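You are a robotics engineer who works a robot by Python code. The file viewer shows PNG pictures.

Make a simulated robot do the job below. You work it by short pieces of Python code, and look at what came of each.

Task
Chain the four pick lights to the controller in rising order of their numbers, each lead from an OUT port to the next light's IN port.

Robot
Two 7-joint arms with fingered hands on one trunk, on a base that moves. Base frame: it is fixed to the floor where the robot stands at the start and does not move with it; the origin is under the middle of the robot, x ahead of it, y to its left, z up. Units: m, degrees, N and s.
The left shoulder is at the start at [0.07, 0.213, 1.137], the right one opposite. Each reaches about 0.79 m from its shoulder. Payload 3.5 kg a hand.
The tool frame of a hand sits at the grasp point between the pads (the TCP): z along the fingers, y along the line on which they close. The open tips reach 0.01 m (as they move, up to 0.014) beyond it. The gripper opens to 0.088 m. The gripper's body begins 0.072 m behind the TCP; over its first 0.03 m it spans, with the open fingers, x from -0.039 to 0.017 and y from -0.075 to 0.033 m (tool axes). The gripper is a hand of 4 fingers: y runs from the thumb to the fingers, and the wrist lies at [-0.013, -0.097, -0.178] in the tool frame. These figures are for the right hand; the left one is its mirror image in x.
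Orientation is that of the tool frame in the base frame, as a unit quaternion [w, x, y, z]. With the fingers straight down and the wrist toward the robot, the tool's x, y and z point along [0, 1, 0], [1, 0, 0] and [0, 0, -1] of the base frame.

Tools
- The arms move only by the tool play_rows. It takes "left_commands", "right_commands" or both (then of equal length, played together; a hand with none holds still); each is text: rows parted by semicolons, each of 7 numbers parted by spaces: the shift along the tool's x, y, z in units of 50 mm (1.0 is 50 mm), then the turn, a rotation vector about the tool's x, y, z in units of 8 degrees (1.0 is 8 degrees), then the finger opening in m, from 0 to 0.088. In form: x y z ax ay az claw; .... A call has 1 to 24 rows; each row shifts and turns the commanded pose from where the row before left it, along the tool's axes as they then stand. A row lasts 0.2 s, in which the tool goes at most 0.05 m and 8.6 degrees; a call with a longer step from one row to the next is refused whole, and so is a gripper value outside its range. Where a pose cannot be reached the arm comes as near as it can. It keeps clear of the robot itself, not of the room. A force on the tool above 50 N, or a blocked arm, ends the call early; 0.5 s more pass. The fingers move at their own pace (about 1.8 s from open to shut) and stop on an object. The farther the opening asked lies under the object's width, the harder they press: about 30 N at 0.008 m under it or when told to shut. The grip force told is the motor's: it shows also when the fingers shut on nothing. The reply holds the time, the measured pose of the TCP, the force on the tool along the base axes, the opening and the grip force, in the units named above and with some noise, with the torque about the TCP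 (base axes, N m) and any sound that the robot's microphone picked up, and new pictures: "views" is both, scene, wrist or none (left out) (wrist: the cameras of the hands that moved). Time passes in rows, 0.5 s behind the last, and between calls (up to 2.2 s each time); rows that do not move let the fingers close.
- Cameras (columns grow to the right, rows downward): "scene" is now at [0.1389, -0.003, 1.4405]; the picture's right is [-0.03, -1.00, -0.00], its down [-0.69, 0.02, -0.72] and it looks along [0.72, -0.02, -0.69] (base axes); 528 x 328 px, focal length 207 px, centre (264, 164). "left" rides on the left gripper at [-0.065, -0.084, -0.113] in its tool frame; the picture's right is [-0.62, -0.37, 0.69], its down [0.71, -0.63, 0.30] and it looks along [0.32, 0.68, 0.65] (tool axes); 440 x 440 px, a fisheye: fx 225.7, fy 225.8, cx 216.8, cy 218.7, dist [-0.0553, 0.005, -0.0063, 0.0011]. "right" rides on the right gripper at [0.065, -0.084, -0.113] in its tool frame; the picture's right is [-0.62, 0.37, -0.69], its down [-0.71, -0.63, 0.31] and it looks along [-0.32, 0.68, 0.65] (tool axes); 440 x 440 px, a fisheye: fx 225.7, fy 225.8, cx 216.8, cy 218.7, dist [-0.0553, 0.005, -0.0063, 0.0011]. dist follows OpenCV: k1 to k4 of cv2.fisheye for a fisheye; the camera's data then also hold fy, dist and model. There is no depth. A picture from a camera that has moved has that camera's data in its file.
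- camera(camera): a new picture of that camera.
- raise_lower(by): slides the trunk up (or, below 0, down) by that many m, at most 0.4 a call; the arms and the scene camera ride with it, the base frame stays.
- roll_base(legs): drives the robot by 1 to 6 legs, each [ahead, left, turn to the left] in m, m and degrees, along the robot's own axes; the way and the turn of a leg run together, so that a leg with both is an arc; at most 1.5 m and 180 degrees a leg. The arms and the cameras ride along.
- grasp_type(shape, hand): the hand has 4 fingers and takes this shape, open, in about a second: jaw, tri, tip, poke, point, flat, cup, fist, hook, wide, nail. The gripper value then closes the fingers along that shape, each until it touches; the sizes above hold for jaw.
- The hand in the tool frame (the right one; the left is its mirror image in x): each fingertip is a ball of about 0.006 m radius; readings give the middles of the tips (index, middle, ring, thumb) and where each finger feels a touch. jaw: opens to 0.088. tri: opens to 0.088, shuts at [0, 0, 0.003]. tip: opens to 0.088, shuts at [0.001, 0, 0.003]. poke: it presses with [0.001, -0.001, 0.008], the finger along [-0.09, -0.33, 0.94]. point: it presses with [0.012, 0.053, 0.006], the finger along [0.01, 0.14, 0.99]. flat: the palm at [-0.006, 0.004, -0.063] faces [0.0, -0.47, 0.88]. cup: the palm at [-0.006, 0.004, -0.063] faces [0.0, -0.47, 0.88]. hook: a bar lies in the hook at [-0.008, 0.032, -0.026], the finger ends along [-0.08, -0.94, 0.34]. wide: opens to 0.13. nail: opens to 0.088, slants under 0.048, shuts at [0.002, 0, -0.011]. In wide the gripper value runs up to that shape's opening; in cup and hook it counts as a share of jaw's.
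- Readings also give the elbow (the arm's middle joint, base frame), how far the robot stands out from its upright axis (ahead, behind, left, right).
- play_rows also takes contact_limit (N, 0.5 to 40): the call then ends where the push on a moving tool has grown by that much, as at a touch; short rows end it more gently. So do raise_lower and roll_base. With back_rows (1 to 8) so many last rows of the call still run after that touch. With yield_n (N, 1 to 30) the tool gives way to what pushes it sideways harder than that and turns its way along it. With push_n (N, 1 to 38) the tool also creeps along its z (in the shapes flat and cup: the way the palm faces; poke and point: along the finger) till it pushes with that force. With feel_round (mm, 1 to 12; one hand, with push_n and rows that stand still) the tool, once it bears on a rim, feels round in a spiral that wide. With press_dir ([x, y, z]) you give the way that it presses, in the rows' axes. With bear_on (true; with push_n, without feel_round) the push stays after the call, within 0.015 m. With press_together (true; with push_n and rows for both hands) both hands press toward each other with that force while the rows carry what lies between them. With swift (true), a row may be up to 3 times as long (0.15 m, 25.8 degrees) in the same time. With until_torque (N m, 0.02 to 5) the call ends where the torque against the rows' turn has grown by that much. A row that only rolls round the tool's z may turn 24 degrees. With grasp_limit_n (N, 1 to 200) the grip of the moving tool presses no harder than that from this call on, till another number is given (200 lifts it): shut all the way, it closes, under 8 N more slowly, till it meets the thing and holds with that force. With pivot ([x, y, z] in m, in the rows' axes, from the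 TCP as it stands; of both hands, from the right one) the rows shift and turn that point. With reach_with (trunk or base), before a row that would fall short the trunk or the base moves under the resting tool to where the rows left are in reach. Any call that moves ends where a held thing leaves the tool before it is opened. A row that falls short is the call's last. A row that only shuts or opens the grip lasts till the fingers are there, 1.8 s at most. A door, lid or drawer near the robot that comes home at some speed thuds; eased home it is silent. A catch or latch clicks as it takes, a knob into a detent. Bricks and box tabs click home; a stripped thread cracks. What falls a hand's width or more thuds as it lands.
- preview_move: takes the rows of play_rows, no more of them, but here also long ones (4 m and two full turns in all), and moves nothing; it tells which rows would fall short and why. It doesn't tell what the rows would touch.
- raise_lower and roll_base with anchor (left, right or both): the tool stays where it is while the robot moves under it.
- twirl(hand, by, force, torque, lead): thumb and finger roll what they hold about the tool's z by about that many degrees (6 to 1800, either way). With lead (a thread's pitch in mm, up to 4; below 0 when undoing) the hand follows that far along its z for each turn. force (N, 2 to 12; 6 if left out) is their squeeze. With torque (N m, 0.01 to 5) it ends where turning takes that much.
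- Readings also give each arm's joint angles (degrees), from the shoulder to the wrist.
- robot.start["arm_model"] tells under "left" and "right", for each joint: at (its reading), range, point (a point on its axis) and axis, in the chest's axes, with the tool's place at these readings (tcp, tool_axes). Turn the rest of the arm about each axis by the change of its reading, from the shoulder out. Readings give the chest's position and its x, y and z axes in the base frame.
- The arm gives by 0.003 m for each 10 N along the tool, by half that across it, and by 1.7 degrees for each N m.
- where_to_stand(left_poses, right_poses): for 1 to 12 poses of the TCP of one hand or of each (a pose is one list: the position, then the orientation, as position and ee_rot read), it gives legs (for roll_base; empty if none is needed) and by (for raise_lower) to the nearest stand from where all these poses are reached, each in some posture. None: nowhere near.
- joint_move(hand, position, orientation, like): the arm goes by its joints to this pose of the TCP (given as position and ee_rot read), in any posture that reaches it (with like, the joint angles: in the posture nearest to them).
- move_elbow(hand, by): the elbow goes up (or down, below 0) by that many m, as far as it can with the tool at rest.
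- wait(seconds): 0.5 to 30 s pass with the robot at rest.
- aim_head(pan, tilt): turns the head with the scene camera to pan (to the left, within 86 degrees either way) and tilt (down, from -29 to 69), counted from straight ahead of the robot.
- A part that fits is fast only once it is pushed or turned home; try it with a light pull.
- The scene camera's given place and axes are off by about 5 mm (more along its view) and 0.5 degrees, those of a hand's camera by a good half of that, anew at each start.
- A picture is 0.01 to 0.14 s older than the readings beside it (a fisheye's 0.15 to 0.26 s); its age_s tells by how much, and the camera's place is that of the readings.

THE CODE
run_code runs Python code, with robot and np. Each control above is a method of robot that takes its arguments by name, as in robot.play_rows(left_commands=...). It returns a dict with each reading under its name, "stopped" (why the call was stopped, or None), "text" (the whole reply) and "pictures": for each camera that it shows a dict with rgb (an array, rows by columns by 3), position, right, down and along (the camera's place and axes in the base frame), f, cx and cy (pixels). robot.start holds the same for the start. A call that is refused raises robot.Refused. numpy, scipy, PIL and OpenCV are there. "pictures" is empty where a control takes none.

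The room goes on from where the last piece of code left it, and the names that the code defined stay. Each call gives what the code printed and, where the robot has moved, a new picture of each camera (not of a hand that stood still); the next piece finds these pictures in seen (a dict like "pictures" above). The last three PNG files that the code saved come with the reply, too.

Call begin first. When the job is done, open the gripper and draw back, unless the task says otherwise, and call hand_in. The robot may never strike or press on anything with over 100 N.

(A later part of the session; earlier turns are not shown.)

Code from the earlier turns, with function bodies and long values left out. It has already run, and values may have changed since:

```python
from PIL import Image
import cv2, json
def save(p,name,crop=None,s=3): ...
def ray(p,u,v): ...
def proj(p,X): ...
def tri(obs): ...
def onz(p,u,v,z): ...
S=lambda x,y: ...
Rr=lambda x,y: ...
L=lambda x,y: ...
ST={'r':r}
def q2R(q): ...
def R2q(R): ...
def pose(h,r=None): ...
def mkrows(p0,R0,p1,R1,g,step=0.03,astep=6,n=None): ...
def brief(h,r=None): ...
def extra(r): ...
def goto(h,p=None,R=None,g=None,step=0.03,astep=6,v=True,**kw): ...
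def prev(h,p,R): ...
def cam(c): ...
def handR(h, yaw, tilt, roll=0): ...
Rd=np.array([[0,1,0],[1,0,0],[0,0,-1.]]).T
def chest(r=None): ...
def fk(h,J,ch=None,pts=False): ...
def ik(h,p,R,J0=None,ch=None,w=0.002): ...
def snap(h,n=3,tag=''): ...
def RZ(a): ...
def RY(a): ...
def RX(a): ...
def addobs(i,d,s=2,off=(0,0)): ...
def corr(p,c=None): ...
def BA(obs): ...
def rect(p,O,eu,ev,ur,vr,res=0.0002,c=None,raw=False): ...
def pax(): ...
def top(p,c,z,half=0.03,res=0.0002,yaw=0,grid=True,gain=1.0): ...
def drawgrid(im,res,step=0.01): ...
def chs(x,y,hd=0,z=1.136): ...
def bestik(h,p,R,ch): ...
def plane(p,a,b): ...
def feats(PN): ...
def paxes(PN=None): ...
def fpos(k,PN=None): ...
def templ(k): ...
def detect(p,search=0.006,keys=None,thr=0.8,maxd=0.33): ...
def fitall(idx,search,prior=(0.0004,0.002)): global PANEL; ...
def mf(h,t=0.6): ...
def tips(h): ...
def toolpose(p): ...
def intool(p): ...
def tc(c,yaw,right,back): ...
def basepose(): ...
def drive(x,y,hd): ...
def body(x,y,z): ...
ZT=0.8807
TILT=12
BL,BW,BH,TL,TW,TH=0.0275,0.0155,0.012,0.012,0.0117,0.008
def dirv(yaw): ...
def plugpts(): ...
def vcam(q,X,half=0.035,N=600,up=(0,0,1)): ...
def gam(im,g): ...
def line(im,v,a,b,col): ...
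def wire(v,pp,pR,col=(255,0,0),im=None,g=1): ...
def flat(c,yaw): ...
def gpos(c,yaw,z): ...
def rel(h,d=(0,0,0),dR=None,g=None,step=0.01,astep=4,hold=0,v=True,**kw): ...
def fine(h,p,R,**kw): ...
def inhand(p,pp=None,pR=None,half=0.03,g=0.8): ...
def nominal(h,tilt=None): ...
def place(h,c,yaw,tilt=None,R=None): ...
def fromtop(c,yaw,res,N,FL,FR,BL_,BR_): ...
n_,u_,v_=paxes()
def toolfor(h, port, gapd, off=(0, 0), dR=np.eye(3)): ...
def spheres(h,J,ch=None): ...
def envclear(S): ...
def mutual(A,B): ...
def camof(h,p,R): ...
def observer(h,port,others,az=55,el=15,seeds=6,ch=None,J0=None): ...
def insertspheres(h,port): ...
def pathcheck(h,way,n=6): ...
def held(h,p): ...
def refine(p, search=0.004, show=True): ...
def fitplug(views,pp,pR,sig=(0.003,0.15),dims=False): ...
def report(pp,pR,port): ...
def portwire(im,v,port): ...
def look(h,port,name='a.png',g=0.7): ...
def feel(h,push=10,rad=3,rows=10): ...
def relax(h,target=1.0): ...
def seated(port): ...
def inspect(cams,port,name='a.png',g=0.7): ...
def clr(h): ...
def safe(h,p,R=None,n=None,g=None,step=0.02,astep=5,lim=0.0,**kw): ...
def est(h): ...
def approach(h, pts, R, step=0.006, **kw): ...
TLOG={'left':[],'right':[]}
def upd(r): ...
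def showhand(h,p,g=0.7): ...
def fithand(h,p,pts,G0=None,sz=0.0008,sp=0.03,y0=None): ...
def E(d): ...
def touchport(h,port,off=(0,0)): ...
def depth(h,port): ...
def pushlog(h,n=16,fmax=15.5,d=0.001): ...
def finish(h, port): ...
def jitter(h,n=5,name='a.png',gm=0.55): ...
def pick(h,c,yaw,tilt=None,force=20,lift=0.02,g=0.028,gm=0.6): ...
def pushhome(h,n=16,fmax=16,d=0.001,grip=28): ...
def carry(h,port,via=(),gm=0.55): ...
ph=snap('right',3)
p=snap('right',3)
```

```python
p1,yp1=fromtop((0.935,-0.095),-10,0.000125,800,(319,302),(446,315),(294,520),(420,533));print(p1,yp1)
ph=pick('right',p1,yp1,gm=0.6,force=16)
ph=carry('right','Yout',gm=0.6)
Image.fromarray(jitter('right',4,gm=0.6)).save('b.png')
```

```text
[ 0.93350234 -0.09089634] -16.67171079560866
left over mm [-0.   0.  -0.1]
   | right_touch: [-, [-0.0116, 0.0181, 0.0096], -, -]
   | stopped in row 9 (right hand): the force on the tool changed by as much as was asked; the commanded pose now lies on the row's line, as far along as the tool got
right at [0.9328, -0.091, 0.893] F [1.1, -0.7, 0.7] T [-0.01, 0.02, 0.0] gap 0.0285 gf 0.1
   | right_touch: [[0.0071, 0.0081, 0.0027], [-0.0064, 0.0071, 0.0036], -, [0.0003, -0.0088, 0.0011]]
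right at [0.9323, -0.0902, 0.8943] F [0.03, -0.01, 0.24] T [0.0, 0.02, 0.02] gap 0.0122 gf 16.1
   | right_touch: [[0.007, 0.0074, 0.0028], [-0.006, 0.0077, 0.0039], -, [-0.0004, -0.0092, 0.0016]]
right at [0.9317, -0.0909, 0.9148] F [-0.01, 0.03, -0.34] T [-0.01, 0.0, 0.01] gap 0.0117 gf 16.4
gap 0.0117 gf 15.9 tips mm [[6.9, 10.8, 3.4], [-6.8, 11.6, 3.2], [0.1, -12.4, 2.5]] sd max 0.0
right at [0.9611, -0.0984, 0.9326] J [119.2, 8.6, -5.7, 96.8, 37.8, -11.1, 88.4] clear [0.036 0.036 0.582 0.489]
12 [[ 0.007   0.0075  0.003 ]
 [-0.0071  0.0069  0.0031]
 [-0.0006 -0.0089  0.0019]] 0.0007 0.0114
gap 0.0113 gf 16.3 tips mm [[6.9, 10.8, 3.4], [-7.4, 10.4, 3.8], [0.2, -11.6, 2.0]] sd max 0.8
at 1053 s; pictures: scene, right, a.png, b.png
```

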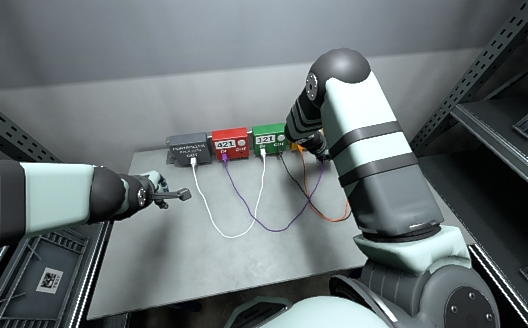

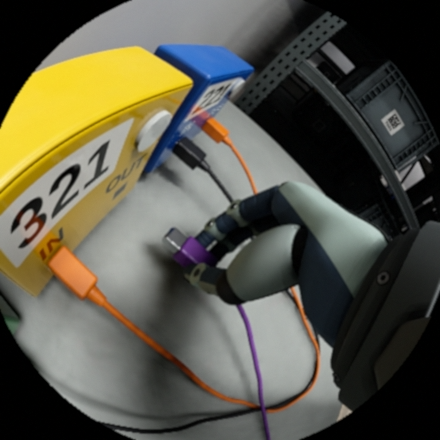

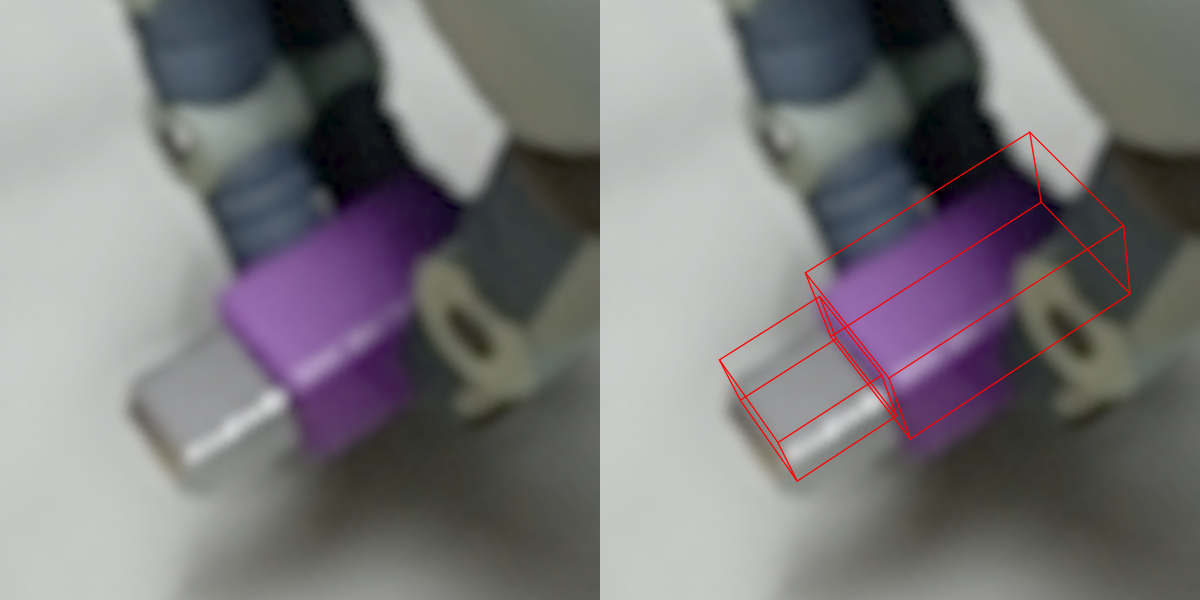

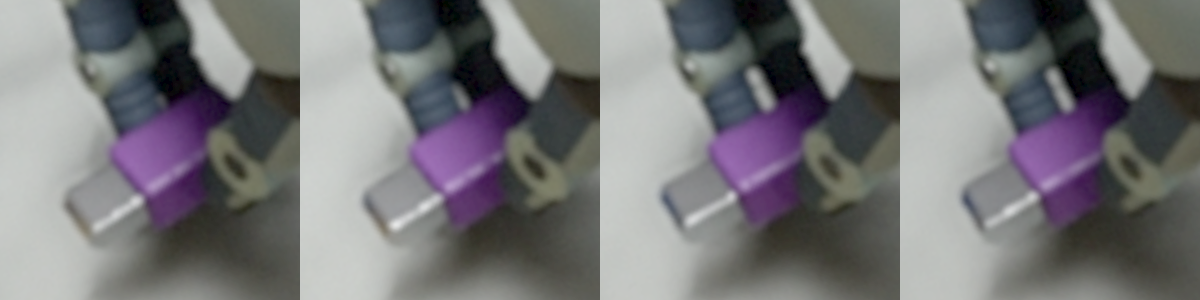

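```python
fithand('right',ph,E({'sRU-bRU':[(224,286),(320,224),(400,175)],'sLD-bLD':[(328,458),(398,414)],'tRU-rRU':[(136,375),(213,323)],'tLD-rLD':[(205,488),(290,442)],'tRD-tLD':[(125,412),(175,478)],'sRU-sLU':[(228,327),(280,386)]}),sp=0.035)
touchport('right','Yout',off=(-0.0013,0.0005));print(ST['r']['right_fingertips'])
```

```text
y0 -0.001 shift mm [ 1.5  2.1 -0.6] rot deg [ 0.6 -1.6  0.4] res [ 0.4 -0.2 -0.1  1.4  1.8  0.8 -0.1 -2.3 -0.4  0.7 -0.1  0.2 -0.7 -1.7
  0.5 -1.2  0.4 -0.8  0.1]
[ 0.0164 -0.0021  0.0095]
left over mm [-0.5  0.2 -0.2]
   | right_touch: [[0.0072, 0.0075, 0.0025], [-0.0081, 0.0067, 0.0035], -, [-0.0018, -0.009, 0.0022]]
   | stopped in row 9 (right hand): the force on the tool changed by as much as was asked; the commanded pose now lies on the row's line, as far along as the tool got
right at [1.0078, -0.0974, 0.9328] F [-1.9, -0.4, -0.3] T [-0.05, 0.02, 0.0] gap 0.0117 gf 16.0
F nuv [-0.4  0.   0.1]
tip: gap -0.9 right -1.5 down -0.7 mm; roll -0.1 pitch(down+) -0.3 yaw(left+) 0.3
[[0.0069, 0.0108, 0.0034], [-0.008, 0.0098, 0.0028], [-0.0206, -0.0027, -0.0544], [-0.0005, -0.0138, 0.0014]]
at 1063 s; pictures: scene, right, a.png
```

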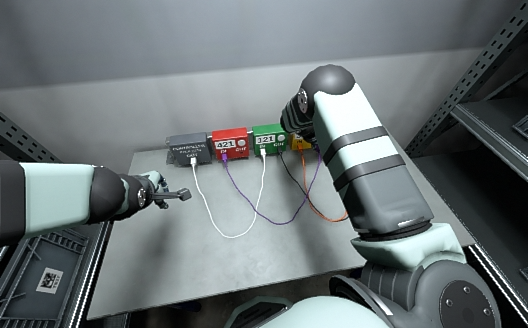

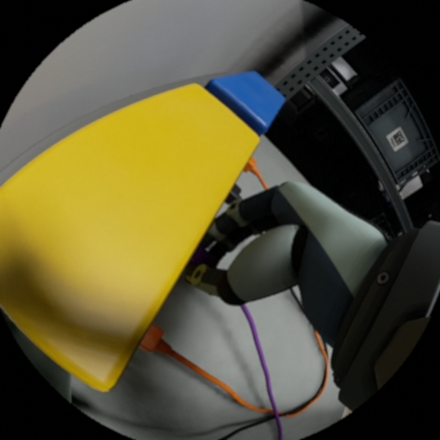

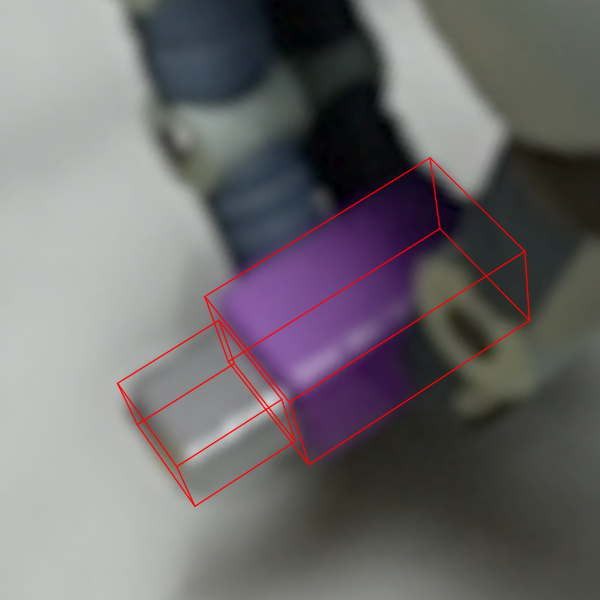

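```python
pushlog('right',n=5,fmax=5);depth('right','Yout');print(ST['r']['right_fingertips'])
```

```text
n -28.6 F nuv [-0.7 -0.6  0.2] T [0.0, 0.0, 0.02] 0.0117 []
n -27.9 F nuv [-2.5 -0.6 -0.1] T [0.03, 0.03, 0.0] 0.0117 []
n -27.7 F nuv [-2.7 -0.6 -0.5] T [-0.01, 0.01, 0.01] 0.0117 []
n -26.3 F nuv [-3.3 -1.2 -0.8] T [0.02, -0.02, 0.02] 0.0117 []
n -25.5 F nuv [-3.9 -0.7 -1. ] T [0.01, 0.0, 0.03] 0.0117 []
tip: gap -4.4 right -1.6 down -0.2 mm; roll -0.1 pitch(down+) -0.2 yaw(left+) 0.2
[[0.0073, 0.0098, 0.003], [-0.008, 0.0098, 0.0028], [-0.0206, -0.0027, -0.0544], [-0.0005, -0.0138, 0.0014]]
at 1068 s; pictures: scene
```

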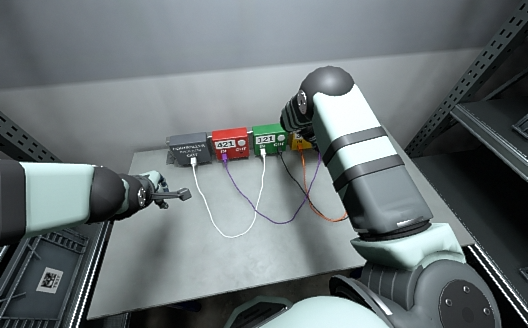

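```python
ok=pushhome('right',n=16,grip=30);depth('right','Yout');print(ok)
```

```text
n -25.2 F nuv [-3.3  1.4 -0. ] T [0.0, -0.01, -0.02] 0.0083 30.2 []
n -24.2 F nuv [-2.9 -1.2 -1.3] T [0.01, -0.07, 0.05] 0.0087 30.0 []
n -23.2 F nuv [-4.3 -1.1 -1.5] T [0.04, 0.01, 0.07] 0.0087 29.7 []
n -22.9 F nuv [-5.  -1.4 -1.4] T [0.0, -0.03, 0.04] 0.0087 30.2 []
n -23.0 F nuv [-5.9 -1.  -1.8] T [-0.02, -0.02, 0.01] 0.0088 30.2 []
n -22.3 F nuv [-7.1 -0.7 -1.1] T [-0.01, 0.02, 0.02] 0.0088 30.0 []
n -22.3 F nuv [-7.8 -1.4 -2.2] T [-0.04, 0.04, 0.02] 0.0091 29.9 []
n -22.0 F nuv [-9.2 -1.3 -2.3] T [0.03, -0.03, 0.02] 0.0091 29.6 []
n -21.1 F nuv [-10.9  -2.   -2. ] T [0.03, -0.05, 0.04] 0.0091 29.8 []
n -20.8 F nuv [-11.5  -1.3  -2.3] T [0.05, 0.0, 0.03] 0.0091 29.5 []
n -19.7 F nuv [-13.   -1.6  -2.2] T [-0.02, 0.02, 0.05] 0.0091 30.0 []
n -17.5 F nuv [-8.9 -0.9 -2.6] T [0.02, 0.01, 0.01] 0.0091 30.1 ['heard: snap']
n -17.2 F nuv [-9.4 -1.  -2.5] T [0.01, 0.0, 0.06] 0.0091 30.5 []
n -15.7 F nuv [-11.   -1.1  -2.8] T [0.05, 0.03, 0.07] 0.0091 29.8 []
tip: gap -14.2 right -0.8 down 0.5 mm; roll -0.2 pitch(down+) 0.4 yaw(left+) -0.0
True
at 1080 s; pictures: scene, right
```

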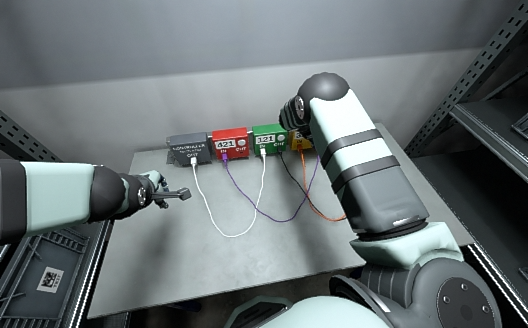

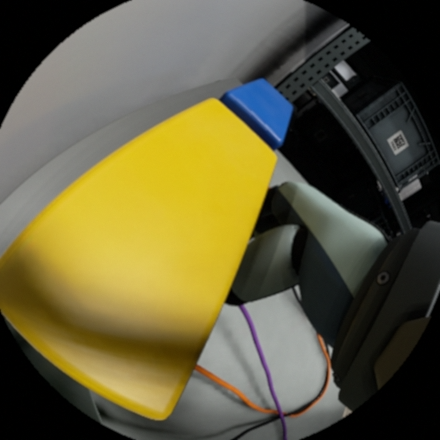

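```python
finish('right','Yout')
CH={}
def seatview(h,ports,y):
    x=1.0357-0.07*(y+0.0945)-0.105
    safe(h,[x,y,0.975],handR(h,35 if h=='right' else -35,TILT))
    p=snap(h,4);q=refine(p)
    for k in ports:
        v=vcam(q,fpos(k)-n_*0.012,0.03,400);CH[k]=wire(v,*seated(k),g=0.65)
        cv2.putText(CH[k],k,(8,25),0,0.8,(0,0,0),2)
seatview('right',['Bin','Bout'],-0.25)
seatview('right',['Yin','Yout'],-0.105)
seatview('right',['Gin','Gout'],0.04)
Image.fromarray(np.vstack([np.hstack([CH[k] for k in ['Gin','Gout','Yin']]),np.hstack([CH[k] for k in ['Yout','Bin','Bout']])])).save('a.png')
```

```text
-9.3  -7.3  -4.9  -4.9  0.3  1.5  3.0  
tip: gap -12.3 right -1.9 down 0.2 mm; roll -0.2 pitch(down+) -0.2 yaw(left+) 0.3
right at [1.0174, -0.0971, 0.9323] F [0.68, 0.43, 1.11] T [0.01, -0.02, 0.0] gap 0.0295 gf 0.0
right at [0.9679, -0.1015, 0.9623] F [-0.3, -0.7, 0.1] T [0.02, 0.03, 0.04] gap 0.0295 gf 0.1
right at [0.9407, -0.247, 0.9754] J [138.6, 29.8, -33.7, 107.1, 7.4, 13.6, 36.0] clear [0.079 0.079 0.637 0.331]
refine ['BTL', 'BTR', 'BBL', 'BBR'] [ 0.6 -1.1 -0.2  0.8  0.2  1.1] res 0.8
right at [0.9305, -0.1053, 0.974] J [134.7, 12.7, -14.6, 118.6, 23.2, 15.4, 60.3] clear [0.077 0.079 0.629 0.473]
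refine ['YTL', 'YTR', 'YBL', 'YBR', 'BTL', 'BTR', 'BBL', 'BBR'] [ 0.5 -1.6  0.5 -1.3 -1.8  3.1] res 2.2
right at [0.9205, 0.0387, 0.9761] J [132.2, -5.1, 4.3, 116.2, 34.7, 2.1, 81.3] clear [0.08  0.08  0.5   0.543]
refine ['GTL', 'GTR', 'GBL', 'GBR', 'YTL', 'YTR', 'YBL', 'YBR'] [ 1.1 -1.6  1.7 -0.5 -1.4  1.8] res 2.1
at 1103 s; pictures: scene, right, a.png
```

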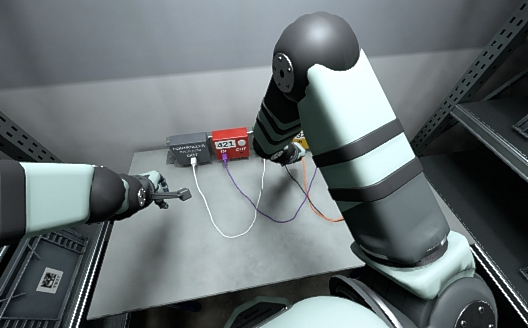

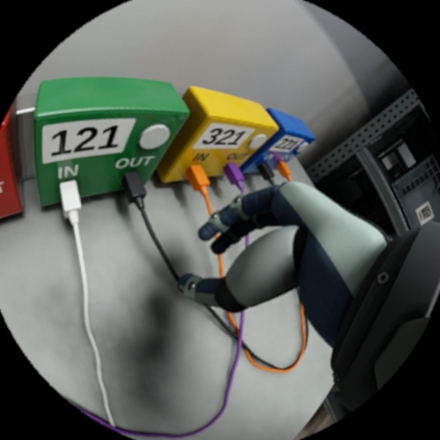

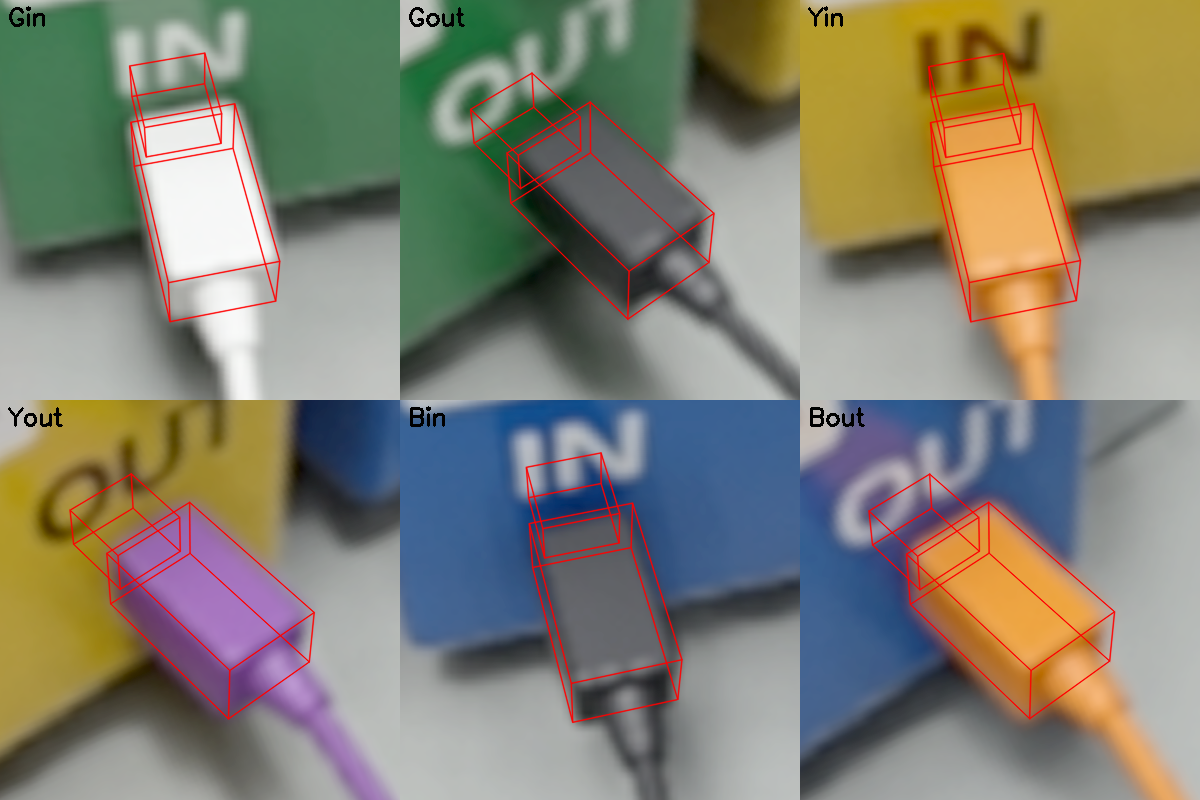

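```python
safe('right',[0.86,-0.05,1.06],handR('right',70,TILT))
safe('right',[0.78,-0.20,1.08],handR('right',85,0))
safe('left',[0.86,0.37,0.99],handR('left',-60,TILT))
p=snap('left',4);q=refine(p)
for k in ['C','Rin']:
    v=vcam(q,fpos(k)-n_*0.012,0.03,400);CH[k]=wire(v,*seated(k),g=0.65)
Image.fromarray(np.hstack([CH['C'],CH['Rin']])).save('a.png')
safe('left',[0.76,0.40,1.09],RZ(5)@Rd)
r=upd(robot.roll_base(legs=[[-0.10,0.0,0]]));extra(r)
rel('left',g=0.07,v=False);rel('right',g=0.07,v=False)
upd(robot.aim_head(pan=-26,tilt=42));upd(robot.wait(seconds=3));extra(ST['r'])
p=snap('scene',3);save(p,'b.png',(130,90,410,280),5)
```

```text
right at [0.8586, -0.0487, 1.0597] J [166.2, 20.2, -20.0, 140.0, 10.6, 19.7, 14.5] clear [0.165 0.152 0.626 0.468]
right at [0.7799, -0.1972, 1.0793] J [167.9, 13.2, -73.0, 139.9, -34.2, 3.8, -40.5] clear [0.184 0.238 0.639 0.374]
left at [0.8617, 0.3711, 0.9892] J [130.4, -7.2, 25.9, 104.3, 23.0, 12.1, 28.3] clear [0.094 0.104 0.203 0.895]
refine ['Rout', 'RTL', 'RTR', 'RBL', 'RBR'] [-0.4 -0.6  0.3  0.7 -2.  -1.4] res 0.4
left at [0.7602, 0.3988, 1.0897] J [157.0, 5.5, 22.3, 127.3, 12.9, 5.1, -3.8] clear [0.194 0.222 0.172 0.929]
at 1126 s; pictures: scene, right, left, a.png, b.png
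```

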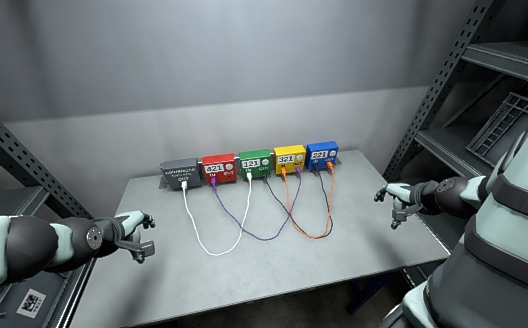

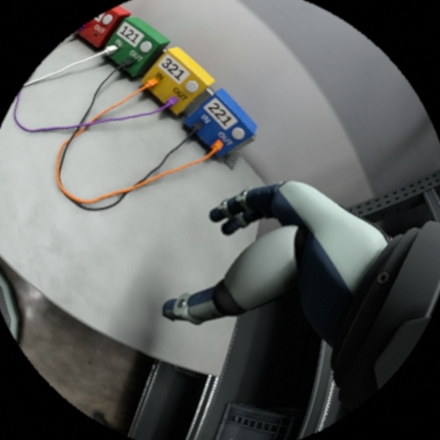

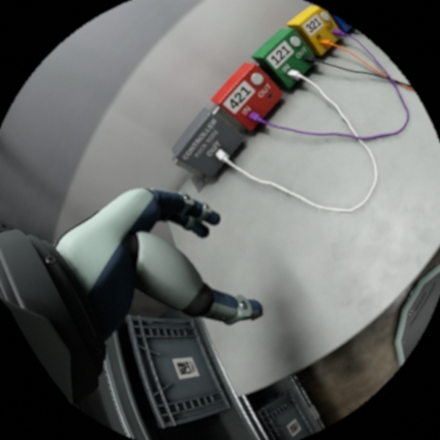

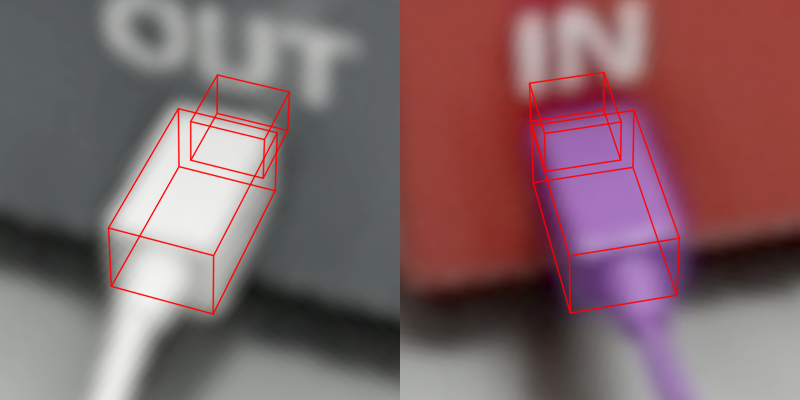

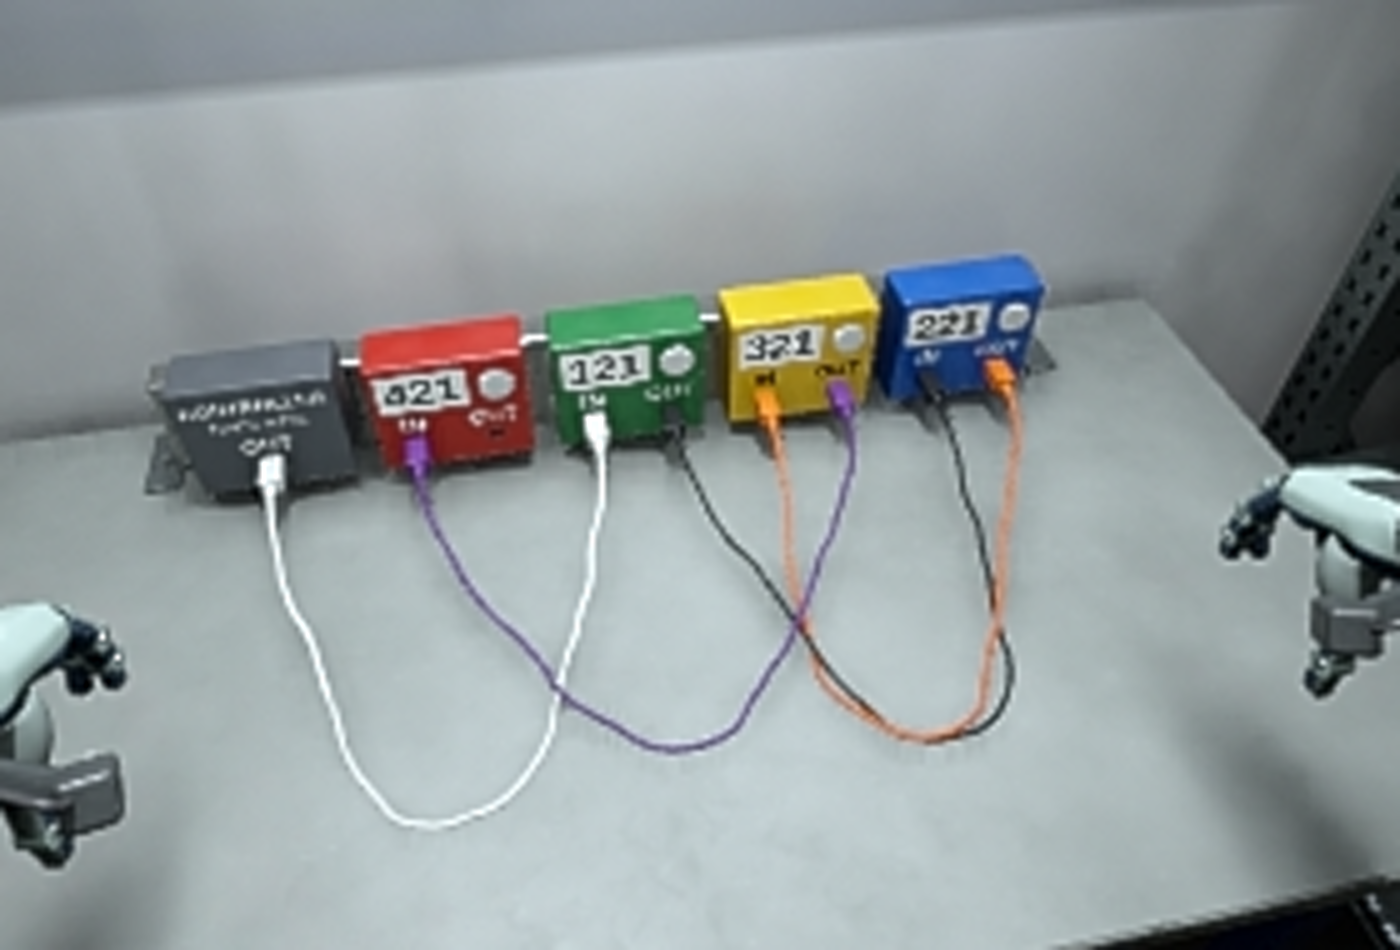

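Request:
hand_in()

```text
Handed in.
```

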